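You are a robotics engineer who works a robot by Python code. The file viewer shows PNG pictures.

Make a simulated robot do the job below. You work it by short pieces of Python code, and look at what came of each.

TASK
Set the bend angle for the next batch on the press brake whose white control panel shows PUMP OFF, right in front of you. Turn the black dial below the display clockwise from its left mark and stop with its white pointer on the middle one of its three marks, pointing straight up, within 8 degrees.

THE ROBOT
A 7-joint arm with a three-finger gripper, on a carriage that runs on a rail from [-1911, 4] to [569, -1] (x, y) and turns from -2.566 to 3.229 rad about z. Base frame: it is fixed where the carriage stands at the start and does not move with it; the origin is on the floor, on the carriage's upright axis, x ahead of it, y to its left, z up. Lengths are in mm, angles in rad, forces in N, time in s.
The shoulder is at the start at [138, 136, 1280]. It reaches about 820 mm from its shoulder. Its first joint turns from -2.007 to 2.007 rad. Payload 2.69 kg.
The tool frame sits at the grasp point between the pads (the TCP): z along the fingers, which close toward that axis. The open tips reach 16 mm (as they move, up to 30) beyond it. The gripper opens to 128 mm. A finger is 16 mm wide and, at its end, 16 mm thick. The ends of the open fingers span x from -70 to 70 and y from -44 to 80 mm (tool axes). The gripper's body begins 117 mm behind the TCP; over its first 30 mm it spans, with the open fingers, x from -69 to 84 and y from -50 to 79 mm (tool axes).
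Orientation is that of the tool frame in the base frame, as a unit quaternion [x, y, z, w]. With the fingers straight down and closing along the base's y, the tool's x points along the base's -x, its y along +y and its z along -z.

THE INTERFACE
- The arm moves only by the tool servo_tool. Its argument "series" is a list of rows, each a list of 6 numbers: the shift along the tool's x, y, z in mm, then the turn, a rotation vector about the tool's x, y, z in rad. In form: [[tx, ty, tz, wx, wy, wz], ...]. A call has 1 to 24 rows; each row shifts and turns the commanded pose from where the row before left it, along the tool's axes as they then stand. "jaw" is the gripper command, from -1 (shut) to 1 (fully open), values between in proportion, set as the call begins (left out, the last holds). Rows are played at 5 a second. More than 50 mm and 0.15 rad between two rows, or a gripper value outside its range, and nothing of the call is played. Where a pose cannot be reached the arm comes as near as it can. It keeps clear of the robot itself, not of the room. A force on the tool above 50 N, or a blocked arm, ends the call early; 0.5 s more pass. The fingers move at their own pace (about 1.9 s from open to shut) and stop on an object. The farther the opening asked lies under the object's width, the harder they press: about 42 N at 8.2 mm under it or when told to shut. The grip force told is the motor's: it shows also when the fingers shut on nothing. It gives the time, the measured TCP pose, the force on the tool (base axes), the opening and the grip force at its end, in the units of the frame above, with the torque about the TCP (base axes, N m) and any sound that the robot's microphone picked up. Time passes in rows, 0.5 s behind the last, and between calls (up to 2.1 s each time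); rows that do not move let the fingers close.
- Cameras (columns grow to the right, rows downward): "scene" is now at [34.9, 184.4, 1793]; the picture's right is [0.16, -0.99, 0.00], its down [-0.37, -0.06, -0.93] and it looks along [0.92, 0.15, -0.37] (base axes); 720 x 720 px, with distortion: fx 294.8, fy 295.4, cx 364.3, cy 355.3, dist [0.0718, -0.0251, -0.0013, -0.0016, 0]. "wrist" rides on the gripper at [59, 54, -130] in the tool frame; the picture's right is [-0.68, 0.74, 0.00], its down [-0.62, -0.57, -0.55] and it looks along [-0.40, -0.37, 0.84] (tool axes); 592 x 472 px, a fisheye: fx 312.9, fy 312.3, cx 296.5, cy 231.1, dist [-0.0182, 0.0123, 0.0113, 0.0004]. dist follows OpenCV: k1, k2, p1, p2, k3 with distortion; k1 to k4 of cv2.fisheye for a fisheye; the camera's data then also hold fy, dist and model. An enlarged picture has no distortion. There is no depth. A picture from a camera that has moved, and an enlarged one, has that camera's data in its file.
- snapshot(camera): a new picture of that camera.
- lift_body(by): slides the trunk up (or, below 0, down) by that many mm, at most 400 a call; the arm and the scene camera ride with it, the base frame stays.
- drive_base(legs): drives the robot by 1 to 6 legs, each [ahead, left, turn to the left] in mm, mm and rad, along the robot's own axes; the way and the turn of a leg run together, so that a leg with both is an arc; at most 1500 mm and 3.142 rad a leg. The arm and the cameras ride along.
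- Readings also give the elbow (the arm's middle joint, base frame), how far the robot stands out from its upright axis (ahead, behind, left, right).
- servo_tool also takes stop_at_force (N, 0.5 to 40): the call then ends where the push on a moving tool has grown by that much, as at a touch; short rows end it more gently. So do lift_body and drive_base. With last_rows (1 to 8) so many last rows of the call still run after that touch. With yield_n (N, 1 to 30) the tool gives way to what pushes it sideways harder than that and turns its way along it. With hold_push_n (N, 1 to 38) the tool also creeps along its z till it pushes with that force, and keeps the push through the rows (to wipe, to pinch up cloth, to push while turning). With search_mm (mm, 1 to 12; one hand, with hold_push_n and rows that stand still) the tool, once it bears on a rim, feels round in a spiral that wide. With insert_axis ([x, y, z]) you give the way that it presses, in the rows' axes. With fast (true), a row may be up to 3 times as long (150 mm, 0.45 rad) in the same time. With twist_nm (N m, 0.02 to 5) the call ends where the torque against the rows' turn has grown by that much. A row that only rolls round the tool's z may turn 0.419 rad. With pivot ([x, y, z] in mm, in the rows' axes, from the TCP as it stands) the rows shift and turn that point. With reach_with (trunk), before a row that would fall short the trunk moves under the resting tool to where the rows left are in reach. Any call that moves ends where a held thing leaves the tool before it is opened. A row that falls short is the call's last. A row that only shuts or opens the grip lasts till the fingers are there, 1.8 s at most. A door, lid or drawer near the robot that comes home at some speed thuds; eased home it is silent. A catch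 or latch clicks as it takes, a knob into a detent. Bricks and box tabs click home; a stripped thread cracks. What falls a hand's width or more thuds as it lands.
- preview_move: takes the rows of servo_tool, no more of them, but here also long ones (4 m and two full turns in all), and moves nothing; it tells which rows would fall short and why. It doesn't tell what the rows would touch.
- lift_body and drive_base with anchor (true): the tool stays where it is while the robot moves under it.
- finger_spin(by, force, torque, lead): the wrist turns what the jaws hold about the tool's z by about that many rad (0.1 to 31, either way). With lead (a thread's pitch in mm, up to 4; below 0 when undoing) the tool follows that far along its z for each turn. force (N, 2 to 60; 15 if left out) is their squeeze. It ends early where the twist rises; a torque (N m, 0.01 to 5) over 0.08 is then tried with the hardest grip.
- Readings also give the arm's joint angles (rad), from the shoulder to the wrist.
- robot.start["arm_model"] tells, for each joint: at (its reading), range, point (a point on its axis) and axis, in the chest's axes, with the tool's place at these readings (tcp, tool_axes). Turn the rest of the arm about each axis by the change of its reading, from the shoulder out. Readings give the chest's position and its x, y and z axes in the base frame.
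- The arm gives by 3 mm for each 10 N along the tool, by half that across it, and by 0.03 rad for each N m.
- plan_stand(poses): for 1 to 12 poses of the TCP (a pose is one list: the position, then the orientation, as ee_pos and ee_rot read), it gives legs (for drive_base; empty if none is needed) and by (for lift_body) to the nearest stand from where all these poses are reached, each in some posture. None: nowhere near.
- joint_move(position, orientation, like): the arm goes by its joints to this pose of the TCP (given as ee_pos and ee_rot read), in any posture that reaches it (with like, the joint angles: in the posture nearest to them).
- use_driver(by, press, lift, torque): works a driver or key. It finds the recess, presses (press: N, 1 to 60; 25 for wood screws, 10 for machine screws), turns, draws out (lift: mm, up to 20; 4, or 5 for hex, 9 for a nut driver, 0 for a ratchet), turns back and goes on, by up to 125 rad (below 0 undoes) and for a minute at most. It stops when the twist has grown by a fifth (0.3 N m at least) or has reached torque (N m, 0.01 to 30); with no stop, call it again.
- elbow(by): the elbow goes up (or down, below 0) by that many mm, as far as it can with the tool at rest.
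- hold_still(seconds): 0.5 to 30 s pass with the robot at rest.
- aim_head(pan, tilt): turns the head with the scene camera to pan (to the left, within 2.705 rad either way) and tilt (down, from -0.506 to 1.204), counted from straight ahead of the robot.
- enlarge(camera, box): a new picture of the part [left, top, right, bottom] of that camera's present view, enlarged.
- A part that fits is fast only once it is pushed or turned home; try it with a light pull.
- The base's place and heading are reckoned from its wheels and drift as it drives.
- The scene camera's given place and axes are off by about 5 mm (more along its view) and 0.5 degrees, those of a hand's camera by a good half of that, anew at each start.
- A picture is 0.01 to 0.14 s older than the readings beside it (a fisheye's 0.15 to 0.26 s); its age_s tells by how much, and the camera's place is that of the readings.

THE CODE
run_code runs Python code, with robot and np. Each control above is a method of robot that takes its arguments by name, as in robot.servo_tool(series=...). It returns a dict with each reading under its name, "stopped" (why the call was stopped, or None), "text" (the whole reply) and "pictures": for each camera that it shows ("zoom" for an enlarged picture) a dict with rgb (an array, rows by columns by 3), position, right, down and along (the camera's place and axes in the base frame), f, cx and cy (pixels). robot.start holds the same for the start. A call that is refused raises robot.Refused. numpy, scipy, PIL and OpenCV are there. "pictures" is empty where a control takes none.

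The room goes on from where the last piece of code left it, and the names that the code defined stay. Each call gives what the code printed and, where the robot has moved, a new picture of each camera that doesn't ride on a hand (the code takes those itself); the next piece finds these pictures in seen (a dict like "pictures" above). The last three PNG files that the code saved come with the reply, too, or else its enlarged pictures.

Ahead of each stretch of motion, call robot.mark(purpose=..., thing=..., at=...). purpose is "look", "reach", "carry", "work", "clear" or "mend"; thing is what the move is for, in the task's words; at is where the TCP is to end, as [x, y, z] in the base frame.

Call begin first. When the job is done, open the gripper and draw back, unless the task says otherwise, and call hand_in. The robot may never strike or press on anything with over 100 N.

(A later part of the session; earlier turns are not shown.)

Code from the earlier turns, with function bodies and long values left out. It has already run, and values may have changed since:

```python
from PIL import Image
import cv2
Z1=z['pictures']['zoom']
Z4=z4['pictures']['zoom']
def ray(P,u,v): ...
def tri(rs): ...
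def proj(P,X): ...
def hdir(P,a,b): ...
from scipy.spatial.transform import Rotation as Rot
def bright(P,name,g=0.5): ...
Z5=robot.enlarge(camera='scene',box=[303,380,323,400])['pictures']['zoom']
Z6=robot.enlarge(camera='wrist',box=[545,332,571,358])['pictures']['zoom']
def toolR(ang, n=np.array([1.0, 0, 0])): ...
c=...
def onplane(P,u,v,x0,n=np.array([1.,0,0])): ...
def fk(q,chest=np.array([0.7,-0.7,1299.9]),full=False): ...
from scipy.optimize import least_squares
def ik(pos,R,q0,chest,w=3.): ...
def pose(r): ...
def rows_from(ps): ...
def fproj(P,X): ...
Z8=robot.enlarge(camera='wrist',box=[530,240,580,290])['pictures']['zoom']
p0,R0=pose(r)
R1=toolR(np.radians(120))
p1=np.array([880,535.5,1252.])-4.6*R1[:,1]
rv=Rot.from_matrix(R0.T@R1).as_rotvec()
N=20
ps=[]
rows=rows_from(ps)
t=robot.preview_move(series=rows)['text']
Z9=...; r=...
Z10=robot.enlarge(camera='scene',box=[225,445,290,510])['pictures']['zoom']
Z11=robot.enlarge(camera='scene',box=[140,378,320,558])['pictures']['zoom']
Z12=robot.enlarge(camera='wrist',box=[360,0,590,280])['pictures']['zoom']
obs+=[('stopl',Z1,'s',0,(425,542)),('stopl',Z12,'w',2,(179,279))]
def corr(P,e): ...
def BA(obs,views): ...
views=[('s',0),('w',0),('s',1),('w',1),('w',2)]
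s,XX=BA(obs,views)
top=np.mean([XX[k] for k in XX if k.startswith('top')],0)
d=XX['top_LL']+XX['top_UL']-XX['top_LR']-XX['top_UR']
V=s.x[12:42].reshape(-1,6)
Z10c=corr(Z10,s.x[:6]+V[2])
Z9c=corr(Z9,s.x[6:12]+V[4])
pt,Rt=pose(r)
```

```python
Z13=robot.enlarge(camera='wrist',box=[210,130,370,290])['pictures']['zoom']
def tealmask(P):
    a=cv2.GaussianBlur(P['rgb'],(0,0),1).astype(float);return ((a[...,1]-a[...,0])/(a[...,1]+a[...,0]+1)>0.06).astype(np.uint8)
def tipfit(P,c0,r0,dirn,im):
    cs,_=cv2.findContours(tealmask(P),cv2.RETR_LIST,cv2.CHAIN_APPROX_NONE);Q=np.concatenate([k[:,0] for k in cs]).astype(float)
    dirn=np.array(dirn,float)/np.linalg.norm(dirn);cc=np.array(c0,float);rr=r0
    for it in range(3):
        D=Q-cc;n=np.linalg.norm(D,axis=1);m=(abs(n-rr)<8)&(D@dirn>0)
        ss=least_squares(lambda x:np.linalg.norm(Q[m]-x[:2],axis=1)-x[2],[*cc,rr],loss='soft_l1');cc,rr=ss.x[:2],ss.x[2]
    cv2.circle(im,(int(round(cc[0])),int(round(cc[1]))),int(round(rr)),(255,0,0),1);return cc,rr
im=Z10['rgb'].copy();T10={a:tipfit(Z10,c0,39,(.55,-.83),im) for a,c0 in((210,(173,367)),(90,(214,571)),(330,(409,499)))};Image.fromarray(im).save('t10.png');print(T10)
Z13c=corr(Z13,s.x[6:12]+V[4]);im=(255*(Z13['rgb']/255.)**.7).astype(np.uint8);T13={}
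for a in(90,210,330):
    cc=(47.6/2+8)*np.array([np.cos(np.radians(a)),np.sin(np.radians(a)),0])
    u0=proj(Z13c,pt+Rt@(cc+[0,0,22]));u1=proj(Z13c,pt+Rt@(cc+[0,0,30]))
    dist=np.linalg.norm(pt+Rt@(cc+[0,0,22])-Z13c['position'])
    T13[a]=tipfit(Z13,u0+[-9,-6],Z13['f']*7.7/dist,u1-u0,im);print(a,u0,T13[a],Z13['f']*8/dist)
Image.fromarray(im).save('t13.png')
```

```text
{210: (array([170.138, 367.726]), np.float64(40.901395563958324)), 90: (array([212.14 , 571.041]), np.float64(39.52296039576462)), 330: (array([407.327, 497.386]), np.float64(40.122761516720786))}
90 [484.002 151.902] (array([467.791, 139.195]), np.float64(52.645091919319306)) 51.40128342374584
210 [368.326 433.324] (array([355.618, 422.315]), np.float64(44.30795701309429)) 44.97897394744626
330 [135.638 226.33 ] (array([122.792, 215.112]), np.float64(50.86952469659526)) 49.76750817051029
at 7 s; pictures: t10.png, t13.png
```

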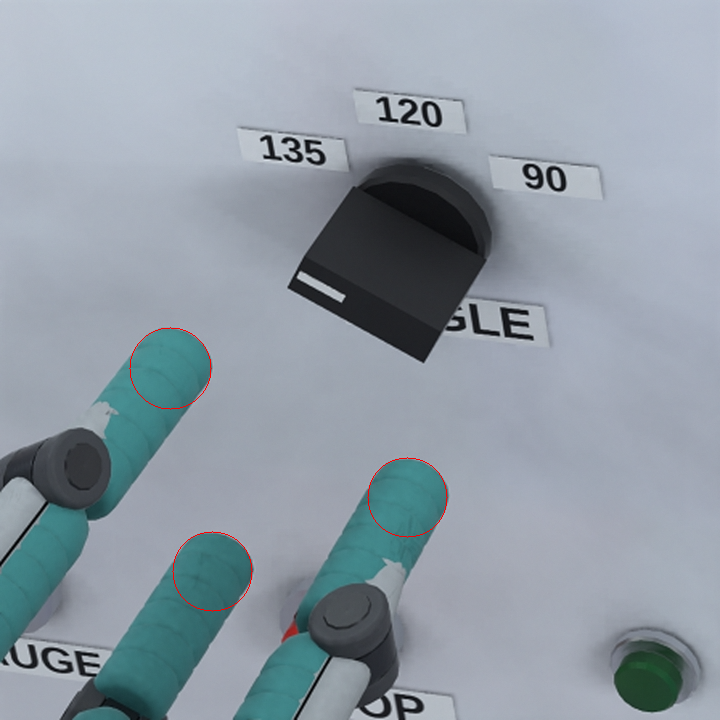

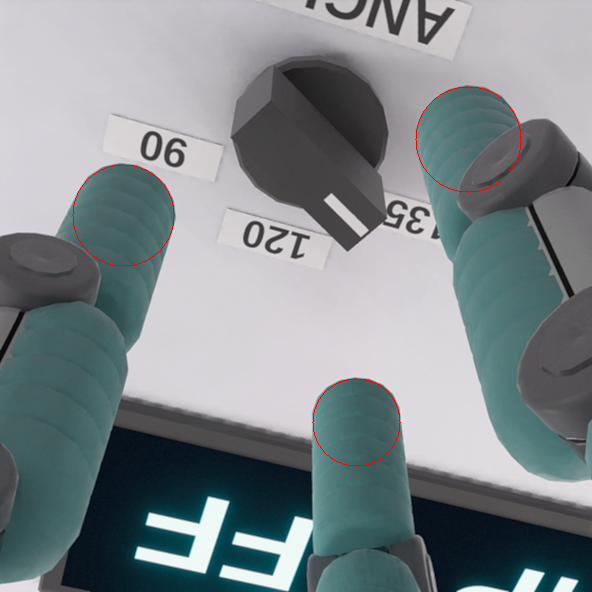

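```python
tips=[(a,Z10,'s',1,T10[a][0],pt,Rt) for a in T10]+[(a,Z13,'w',2,T13[a][0],pt,Rt) for a in T13]
def BA2(obs,views,tips):
    names=sorted({o[0] for o in obs});nv=len(views);o0=12+6*nv+4
    x0=np.r_[np.zeros(12+6*nv),22,31.8,978,0,np.concatenate([XX[n] for n in names])]
    def f(x):
        E={'s':x[:6],'w':x[6:12]};V=x[12:12+6*nv].reshape(-1,6);zt,rt,px,yaw=x[o0-4:o0];Y=dict(zip(names,x[o0:].reshape(-1,3)))
        res=[x[:6]/[4,4,7,.008,.008,.008],x[6:12]/[2.2,2.2,4,.0045,.0045,.0045],[(zt-21.7)/.5,(rt-31.8)/.3]]
        for v,vw in zip(V,views): res.append(v/([2,2,1,.002,.002,.002] if vw[1]==0 else [.6,.6,.6,.0015,.0015,.0015]))
        for n,P,cam,st,uv in obs: res.append((proj(corr(P,E[cam]+V[views.index((cam,st))]),Y[n])-uv)/1.2)
        for a,P,cam,st,uv,pp,RR in tips:
            Xp=pp+RR@np.array([rt*np.cos(np.radians(a)),rt*np.sin(np.radians(a)),zt])
            res.append((proj(corr(P,E[cam]+V[views.index((cam,st))]),Xp)-uv)/1.5)
        for n in('120','135','90','ANGLE','stopl','yel_br','yel_tr','yel_tl'):
            res.append([((Y[n][0]-px)+yaw*(Y[n][1]-532)+(0.5 if n[0]=='y' else 0))/.5])
        return np.concatenate(res)
    s=least_squares(f,x0,x_scale='jac');sd=np.sqrt(np.diag(np.linalg.inv(s.jac.T@s.jac)))
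    Y=dict(zip(names,s.x[o0:].reshape(-1,3)))
    print('cost',2*s.cost,len(s.fun)-len(s.x),s.x[:6],s.x[6:12],s.x[o0-4:o0],sd[o0-4:o0],sd[o0:o0+3])
    return s,Y
s2,Y=BA2(obs,views,tips)
top=np.mean([Y[k] for k in Y if k.startswith('top')],0);d=Y['top_LL']+Y['top_UL']-Y['top_LR']-Y['top_UR']
print('top',top,np.degrees(np.arctan2(d[1],d[2])),np.linalg.norm(d)/2,np.linalg.norm(Y['top_UL']+Y['top_UR']-Y['top_LL']-Y['top_LR'])/2,Y['base_UL'],Y['120'])
print(Rt.T@(top-pt))
```

```text
cost 50.567979288352156 79 [-5.095  4.115 -7.429 -0.001  0.003  0.009] [ 2.128  1.201 -4.908  0.003 -0.002  0.003] [ 22.301  31.79  975.046  -0.004] [0.465 0.154 0.708 0.005] [0.681 0.266 0.308]
top [ 945.413  534.069 1260.582] 59.860025802964614 33.543545225672624 10.699690221124417 [ 967.522  545.747 1273.43 ] [ 975.089  534.122 1289.321]
[-1.738 -3.154 66.717]
at 7 s; pictures: none, as the robot has not moved
```

```python
axis=np.array([933.7,534.1,1260.6]);OFF=4.35
Rg=toolR(np.radians(120));pg=axis-OFF*Rg[:,1]
robot.mark(purpose='reach',thing='black dial',at=[float(v) for v in pg])
def line(p0,R0,p1,R1,N):
    rv=Rot.from_matrix(R0.T@R1).as_rotvec();ps=[]
    for i in range(N+1):
        u=i/N;s_=u*u*(3-2*u);ps.append((p0+(p1-p0)*s_,R0@Rot.from_rotvec(rv*s_).as_matrix()))
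    return rows_from(ps)
r=robot.servo_tool(series=line(*pose(r),pg,Rg,6),stop_at_force=8);print(r['text']);print(pg)
W3=robot.snapshot(camera='wrist')['pictures']['wrist']
Z14=robot.enlarge(camera='wrist',box=[210,130,370,290])['pictures']['zoom'];bright(Z14,'z14.png',.7)
Z15=robot.enlarge(camera='scene',box=[225,435,290,500])['pictures']['zoom'];bright(Z15,'z15.png',0.7)
V=s2.x[12:42].reshape(-1,6)
for k in('top_LL','top_UL','top_UR','top_LR'):print(k,proj(corr(Z14,s2.x[6:12]+V[4]),Y[k]))
```

```text
time_s: 9.9
ee_pos: [934.9, 531.5, 1262.3]
ee_rot: [-0.353, 0.613, -0.353, 0.613]
force: [1.6, 0.0, 0.8]
torque: [0.0, 0.0, 0.01]
width: 47.6
gripper_force: 0.1
joint angles: [-0.756, -0.627, 1.004, 1.475, -2.262, 1.752, 0.901]
elbow: [624.7, 362.1, 1425.0]
joints allow a turn about the tool's z of: [2.967, -4.014]
trunk travel left (down, up): [-917.0, 73.0]
robot x, y, heading: [399.1, 0.4, -0.001]
stands out: [566.0, 2521.0, 603.0, 219.0]
chest position: [399.4, -2.0, 1299.3]
chest axes: [[1.0, 0.0, 0.0], [0.0, 1.0, -0.0001], [0.0, 0.0001, 1.0]]
head pan, tilt: [0.164, 0.379]
[ 933.7    531.925 1264.367]
top_LL [426.865 341.934]
top_UL [376.084 381.347]
top_UR [226.391 241.062]
top_LR [277.729 194.035]
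at 10 s; pictures: scene, z14.png, z15.png
```

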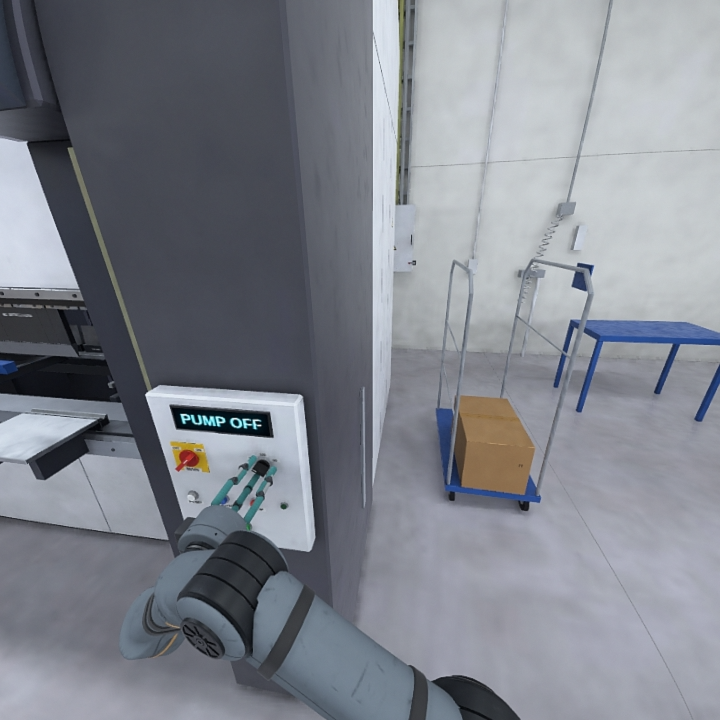

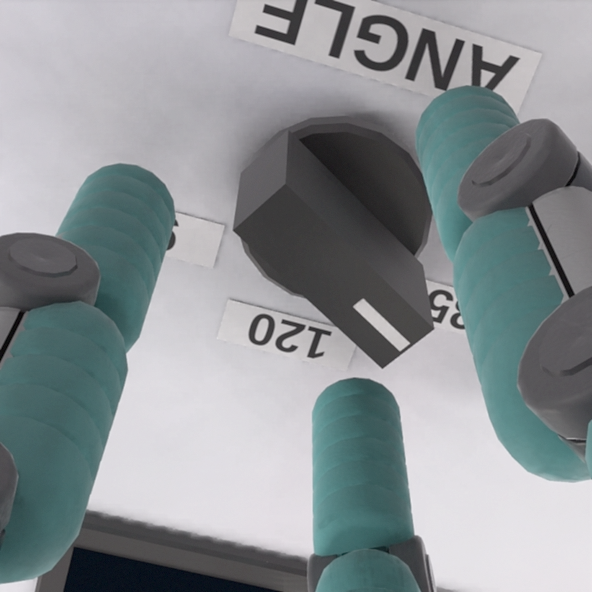

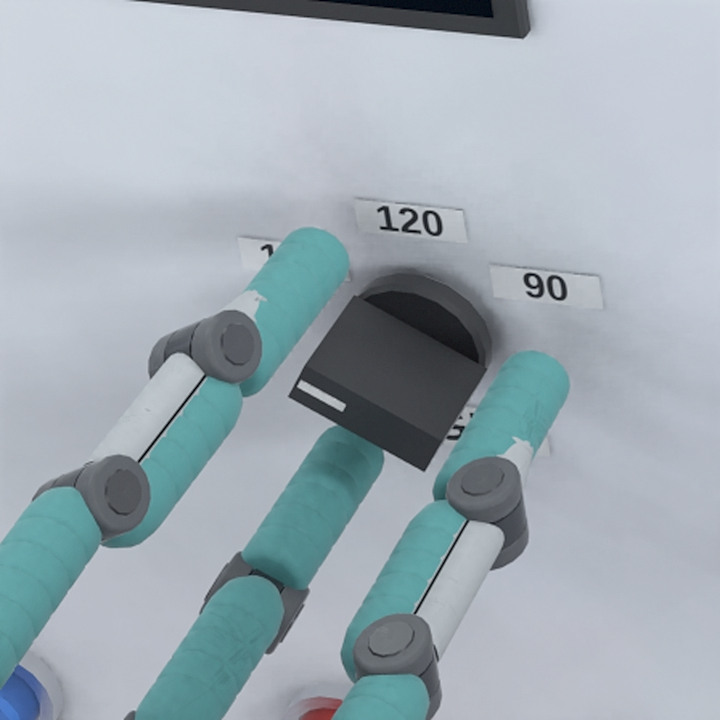

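```python
im=Z15['rgb'].copy();T15={a:tipfit(Z15,c0,38,(.55,-.83),im) for a,c0 in((210,(310,266)),(330,(532,388)))};print(T15)
pt3,Rt3=pose(r)
obs3=obs+[(k,Z14,'w',3,uv) for k,uv in {'top_LL':(434,328),'top_UL':(384,368),'top_UR':(234,229),'top_LR':(286,182)}.items()]
views3=views+[('w',3)]
def BA3():
    names=sorted({o[0] for o in obs3});nv=len(views3);o0=12+6*nv+4
    x0=np.r_[s2.x[:12],np.zeros(6*nv),22,31.8,975,0,np.concatenate([Y[n] for n in names])]
    def shift(P,v):
        Q=dict(P);Rr=Rot.from_rotvec(v[3:]).as_matrix();Q['position']=P['position']+v[:3]
        for k in('right','down','along'):Q[k]=Rr@P[k]
        return Q
    def tool(P):  # tool pose implied by a wrist picture's camera data
        B=np.column_stack([P['right'],P['down'],P['along']]);B0=np.column_stack([Z13['right'],Z13['down'],Z13['along']])
        M=B@np.linalg.inv(B0);return P['position']+M@(pt-Z13['position']),M@Rt
    def f(x,out=False):
        E={'s':x[:6],'w':x[6:12]};V=dict(zip(views3,x[12:12+6*nv].reshape(-1,6)));zt,rt,px,yaw=x[o0-4:o0];Yy=dict(zip(names,x[o0:].reshape(-1,3)))
        res=[x[:6]/[4,4,7,.008,.008,.008],x[6:12]/[2.2,2.2,4,.0045,.0045,.0045],[(zt-21.7)/.5,(rt-31.8)/.3]]
        for vw,v in V.items(): res.append(v/([2,2,1,.002,.002,.002] if vw[1]==0 else [1,1,1,.0015,.0015,.0015]))
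        for n,P,cam,st,uv in obs3: res.append((proj(corr(shift(P,V[(cam,st)]),E[cam]),Yy[n])-uv)/1.2)
        T2=tool(shift(Z13,V[('w',2)]));T3=tool(shift(Z14,V[('w',3)]))
        for TT,P,vw,(pp,RR) in((T10,Z10,('s',1),T2),(T13,Z13,('w',2),T2),(T15,Z15,('s',1),T3)):
            for a in TT:
                Xp=pp+RR@np.array([rt*np.cos(np.radians(a)),rt*np.sin(np.radians(a)),zt])
                res.append((proj(corr(shift(P,V[vw]),E[vw[0]]),Xp)-TT[a][0])/1.5)
        for n in('120','135','90','ANGLE','stopl','yel_br','yel_tr','yel_tl'):
            res.append([((Yy[n][0]-px)+yaw*(Yy[n][1]-532)+(0.5 if n[0]=='y' else 0))/.5])
        if out:return Yy,T2,T3
        return np.concatenate(res)
    s=least_squares(f,x0,x_scale='jac');print(2*s.cost,len(s.fun)-len(s.x),s.x[:12],s.x[o0-4:o0]);return (s,)+f(s.x,True)
s3,Y3,T2,T3=BA3()
top3=np.mean([Y3[k] for k in Y3 if k.startswith('top')],0)
print(top3,T2[0],T3[0],'bar top in tool',T3[1].T@(top3-T3[0]),'base',T3[1].T@(Y3['base_UL']-T3[0]))
print(Rt.T@(Z13['position']-pt),Rt3.T@(Z14['position']-pt3))
```

```text
{210: (array([310.83 , 264.412]), np.float64(38.39957144718201)), 330: (array([531.261, 386.642]), np.float64(38.09585091267708))}
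54.87413304168402 91 [-4.487  3.725 -6.894 -0.001  0.003  0.01   2.366  2.023 -5.145  0.003 -0.002  0.004] [ 22.273  31.778 976.64   -0.005]
[ 946.974  534.059 1260.409] [ 880.183  534.032 1256.779] [ 935.107  531.646 1264.458] bar top in tool [-0.072  4.726 11.861] base [-16.667  -0.517  33.965]
[  60.074   53.999 -130.412] [  58.459   53.714 -129.7  ]
at 10 s; pictures: none, as the robot has not moved
```

```python
r=robot.servo_tool(series=[[0]*6],jaw=14.5/64-1);print(r['text'])
Z16=robot.enlarge(camera='wrist',box=[210,130,370,290])['pictures']['zoom'];bright(Z16,'z16.png',.7)
Z17=robot.enlarge(camera='scene',box=[225,435,290,500])['pictures']['zoom'];bright(Z17,'z17.png',0.7)
```

```text
time_s: 11.1
ee_pos: [933.8, 529.1, 1263.1]
ee_rot: [-0.352, 0.613, -0.354, 0.613]
force: [1.2, -1.7, 0.2]
mean force: [-0.22, -1.03, 0.01]
torque: [0.0, -0.01, -0.04]
width: 20.0
gripper_force: 24.1
joint angles: [-0.756, -0.627, 1.002, 1.475, -2.26, 1.754, 0.899]
elbow: [622.3, 360.9, 1422.4]
joints allow a turn about the tool's z of: [2.967, -4.014]
trunk travel left (down, up): [-917.0, 73.0]
robot x, y, heading: [399.1, 0.4, -0.001]
stands out: [564.0, 2521.0, 603.0, 218.0]
chest position: [399.4, -2.5, 1299.3]
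chest axes: [[1.0, -0.0001, 0.0], [0.0001, 1.0, 0.0003], [0.0, -0.0003, 1.0]]
head pan, tilt: [0.164, 0.379]
at 11 s; pictures: scene, z16.png, z17.png
```

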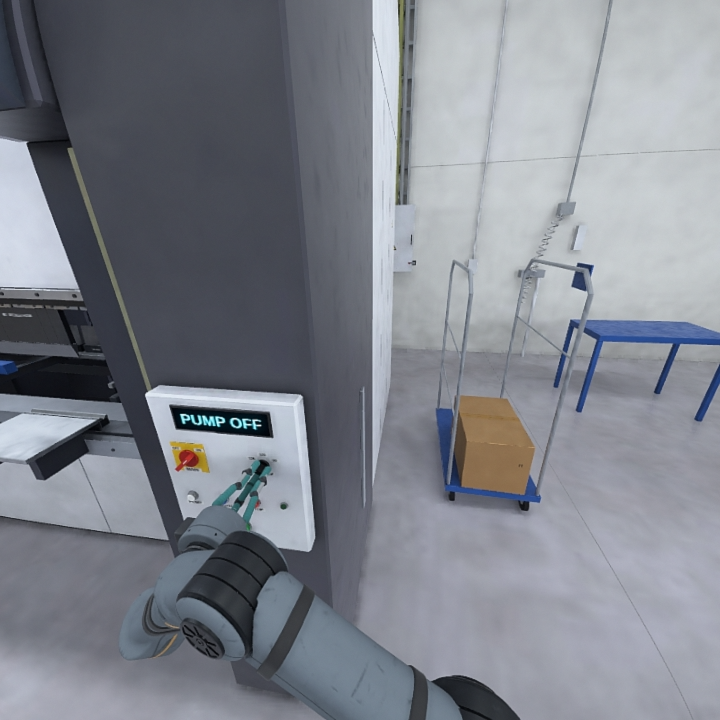

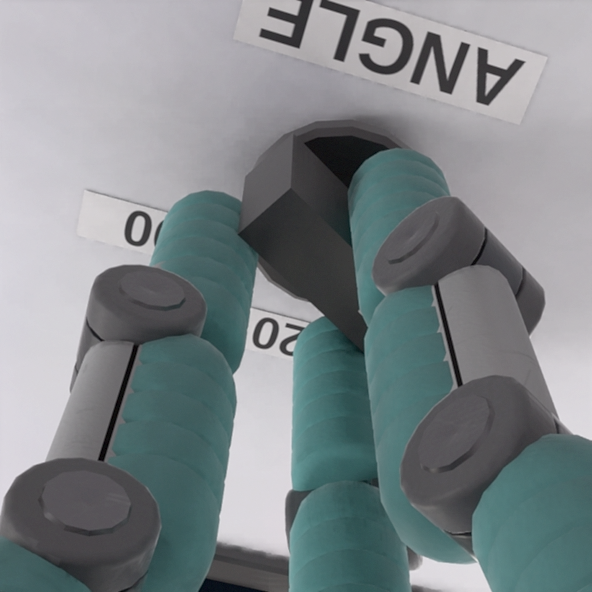

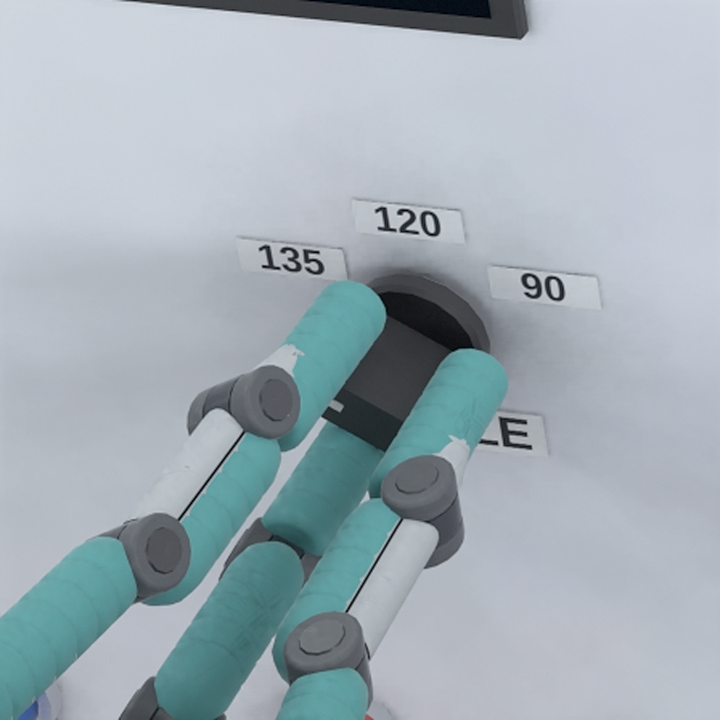

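```python
N=12
u=np.linspace(0,1,N+1);dth=np.diff(u*u*(3-2*u))*np.radians(60)
rows=[[0,0,0,0,0,float(a)] for a in dth]
t=robot.preview_move(series=rows)['text'];print(t)
if 'every row is in reach' in t:
    robot.mark(purpose='work',thing='black dial',at=[934,529.5,1260.3])
    r=robot.servo_tool(series=rows,pivot=[-0.5,4.5,0],twist_nm=1.0);print(r['text'])
    Rn=pose(r)[1];print('hand angle',np.degrees(np.arctan2(Rn[1,0],-Rn[2,0])))
    Z18=robot.enlarge(camera='wrist',box=[210,130,370,290])['pictures']['zoom'];bright(Z18,'z18.png',.7)
    Z19=robot.enlarge(camera='scene',box=[225,435,290,500])['pictures']['zoom'];bright(Z19,'z19.png',0.7)
```

```text
every row is in reach
time_s: 13.7
ee_pos: [935.1, 528.8, 1260.1]
ee_rot: [-0.001, 0.708, -0.002, 0.706]
force: [1.9, -0.1, -0.2]
torque: [0.02, 0.2, -0.02]
width: 20.0
gripper_force: 24.1
joint angles: [-0.586, -0.841, 1.054, 1.363, -2.229, 1.778, 1.866]
elbow: [628.6, 348.3, 1411.4]
joints allow a turn about the tool's z of: [1.92, -5.061]
trunk travel left (down, up): [-917.0, 73.0]
robot x, y, heading: [399.1, 0.4, -0.001]
stands out: [564.0, 2521.0, 608.0, 219.0]
chest position: [399.8, -2.0, 1299.3]
chest axes: [[1.0, -0.0001, -0.0003], [0.0001, 1.0, 0.0], [0.0003, 0.0, 1.0]]
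head pan, tilt: [0.164, 0.379]
heard: click
hand angle -0.24300749477167644
at 14 s; pictures: scene, z18.png, z19.png
```

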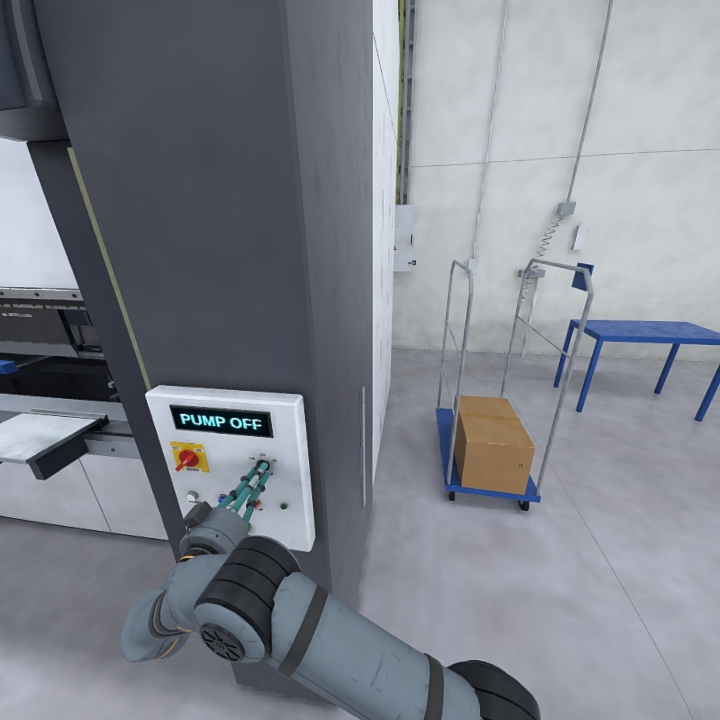

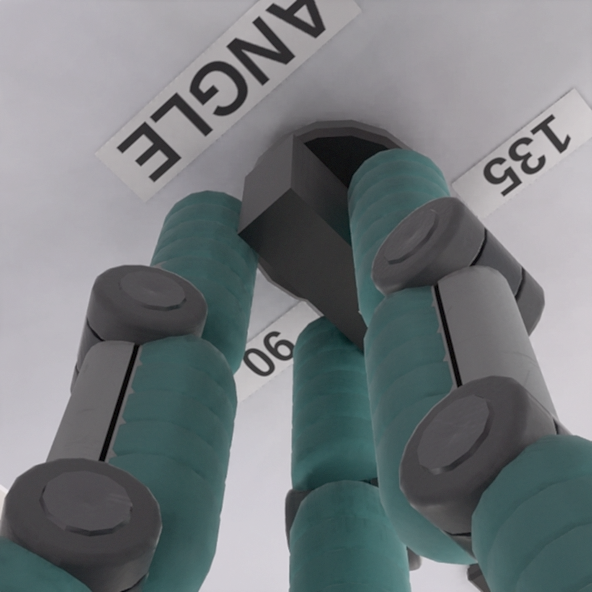

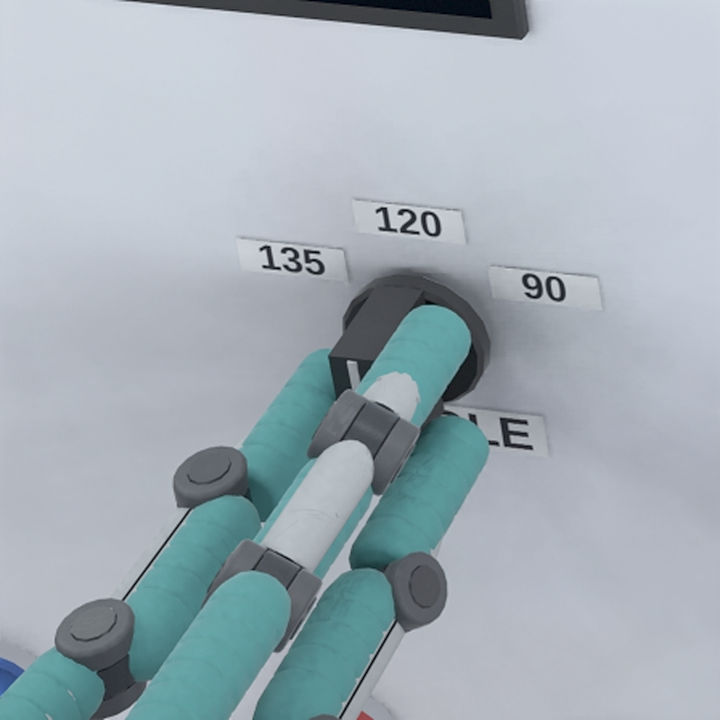

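```python
robot.mark(purpose='clear',thing='black dial',at=[795,529,1260])
r=robot.servo_tool(series=[[0]*6],jaw=-0.4);print(r['width'])
if r['width']>30:
    u=np.linspace(0,1,8);dz=np.diff(u*u*(3-2*u))*-140
    r=robot.servo_tool(series=[[0,0,float(a),0,0,0] for a in dz],jaw=1);print(r['text'])
W4=robot.snapshot(camera='wrist')['pictures']['wrist'];uv=fproj(W4,[960,534,1260])
Z20=robot.enlarge(camera='wrist',box=[int(uv[0]-50),int(uv[1]-50),int(uv[0]+50),int(uv[1]+50)])['pictures']['zoom'];bright(Z20,'z20.png',.7)
Z21=robot.enlarge(camera='scene',box=[225,435,290,500])['pictures']['zoom'];bright(Z21,'z21.png',0.6)
Z22=robot.enlarge(camera='scene',box=[140,378,320,558])['pictures']['zoom'];bright(Z22,'z22.png',1)
```

```text
38.4
time_s: 16.4
ee_pos: [795.3, 529.4, 1259.0]
ee_rot: [-0.002, 0.709, -0.001, 0.705]
force: [-0.6, 0.7, -0.4]
torque: [-0.01, 0.04, -0.05]
width: 127.7
gripper_force: 0.0
joint angles: [-0.716, -1.0, 1.005, 1.482, -2.133, 2.032, 1.81]
elbow: [540.3, 359.4, 1422.0]
joints allow a turn about the tool's z of: [2.094, -5.061]
trunk travel left (down, up): [-917.0, 73.0]
robot x, y, heading: [399.1, 0.4, -0.001]
stands out: [412.0, 2521.0, 618.0, 218.0]
chest position: [399.5, -2.0, 1299.3]
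chest axes: [[1.0, -0.0001, -0.0001], [0.0001, 1.0, -0.0001], [0.0001, 0.0001, 1.0]]
head pan, tilt: [0.164, 0.379]
at 16 s; pictures: scene, z20.png, z21.png, z22.png
```

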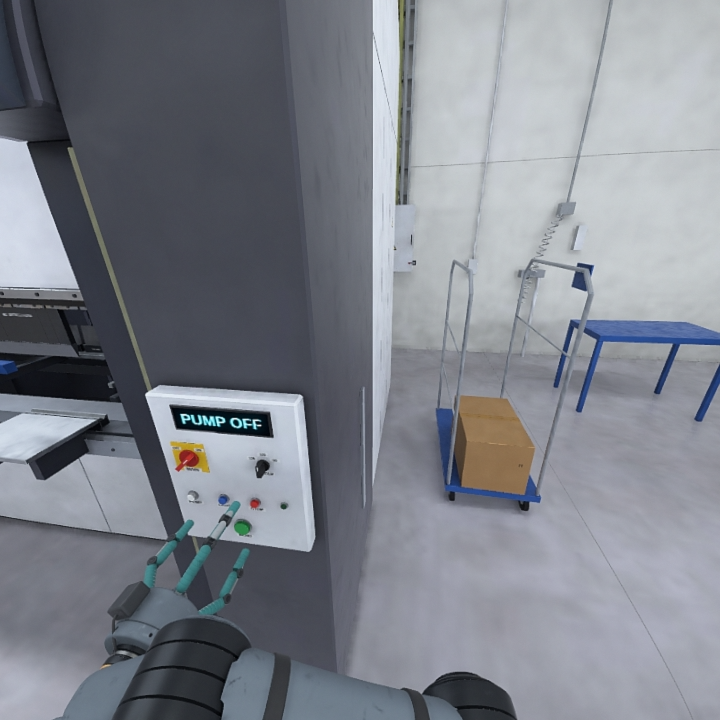

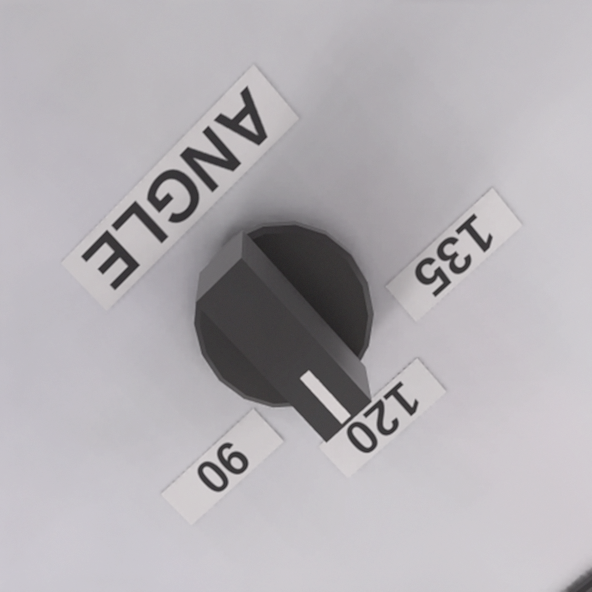

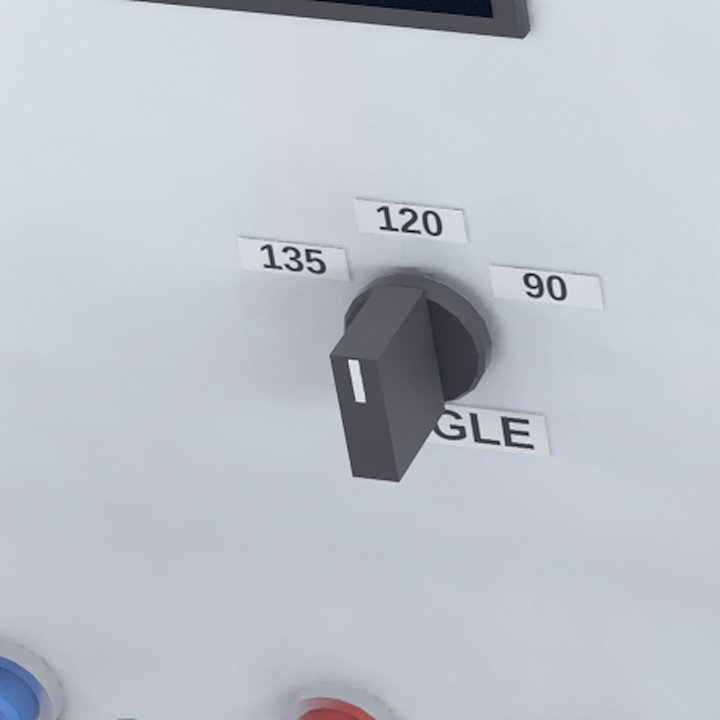

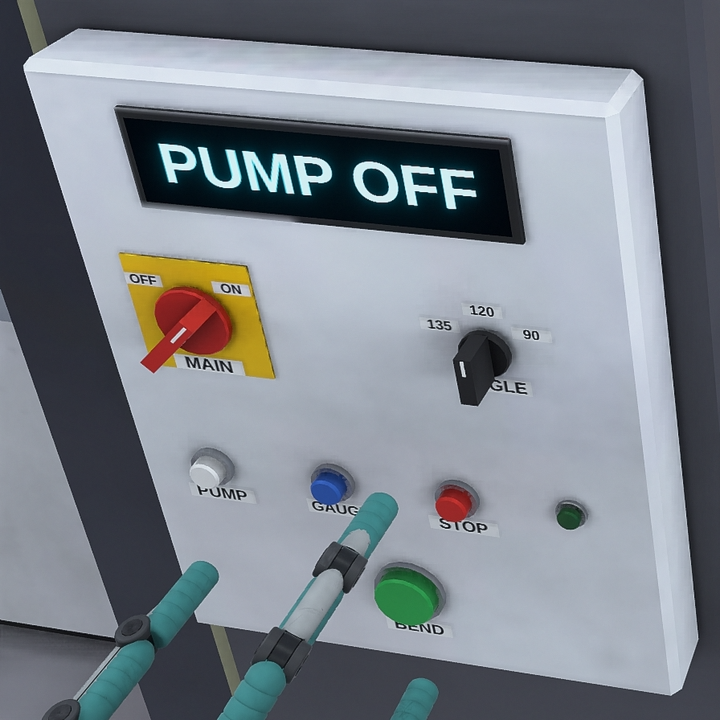

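```python
for P,e,up,dn in((Z21,s3.x[:6],[(330,355),(377,360)],[(353,476),(399,482)]),(Z20,s3.x[6:12],[(371,401),(327,442)],[(242,259),(197,302)])):
    Q=corr(P,e);d=sum(onplane(Q,*a,top3) for a in up)-sum(onplane(Q,*a,top3) for a in dn)
    print('deg left of up',np.degrees(np.arctan2(d[1],d[2])))
```

```text
deg left of up 0.3823536282100532
deg left of up 0.38122357787531724
at 16 s; pictures: none, as the robot has not moved
```

Request:
hand_in()

```text
Handed in.
```

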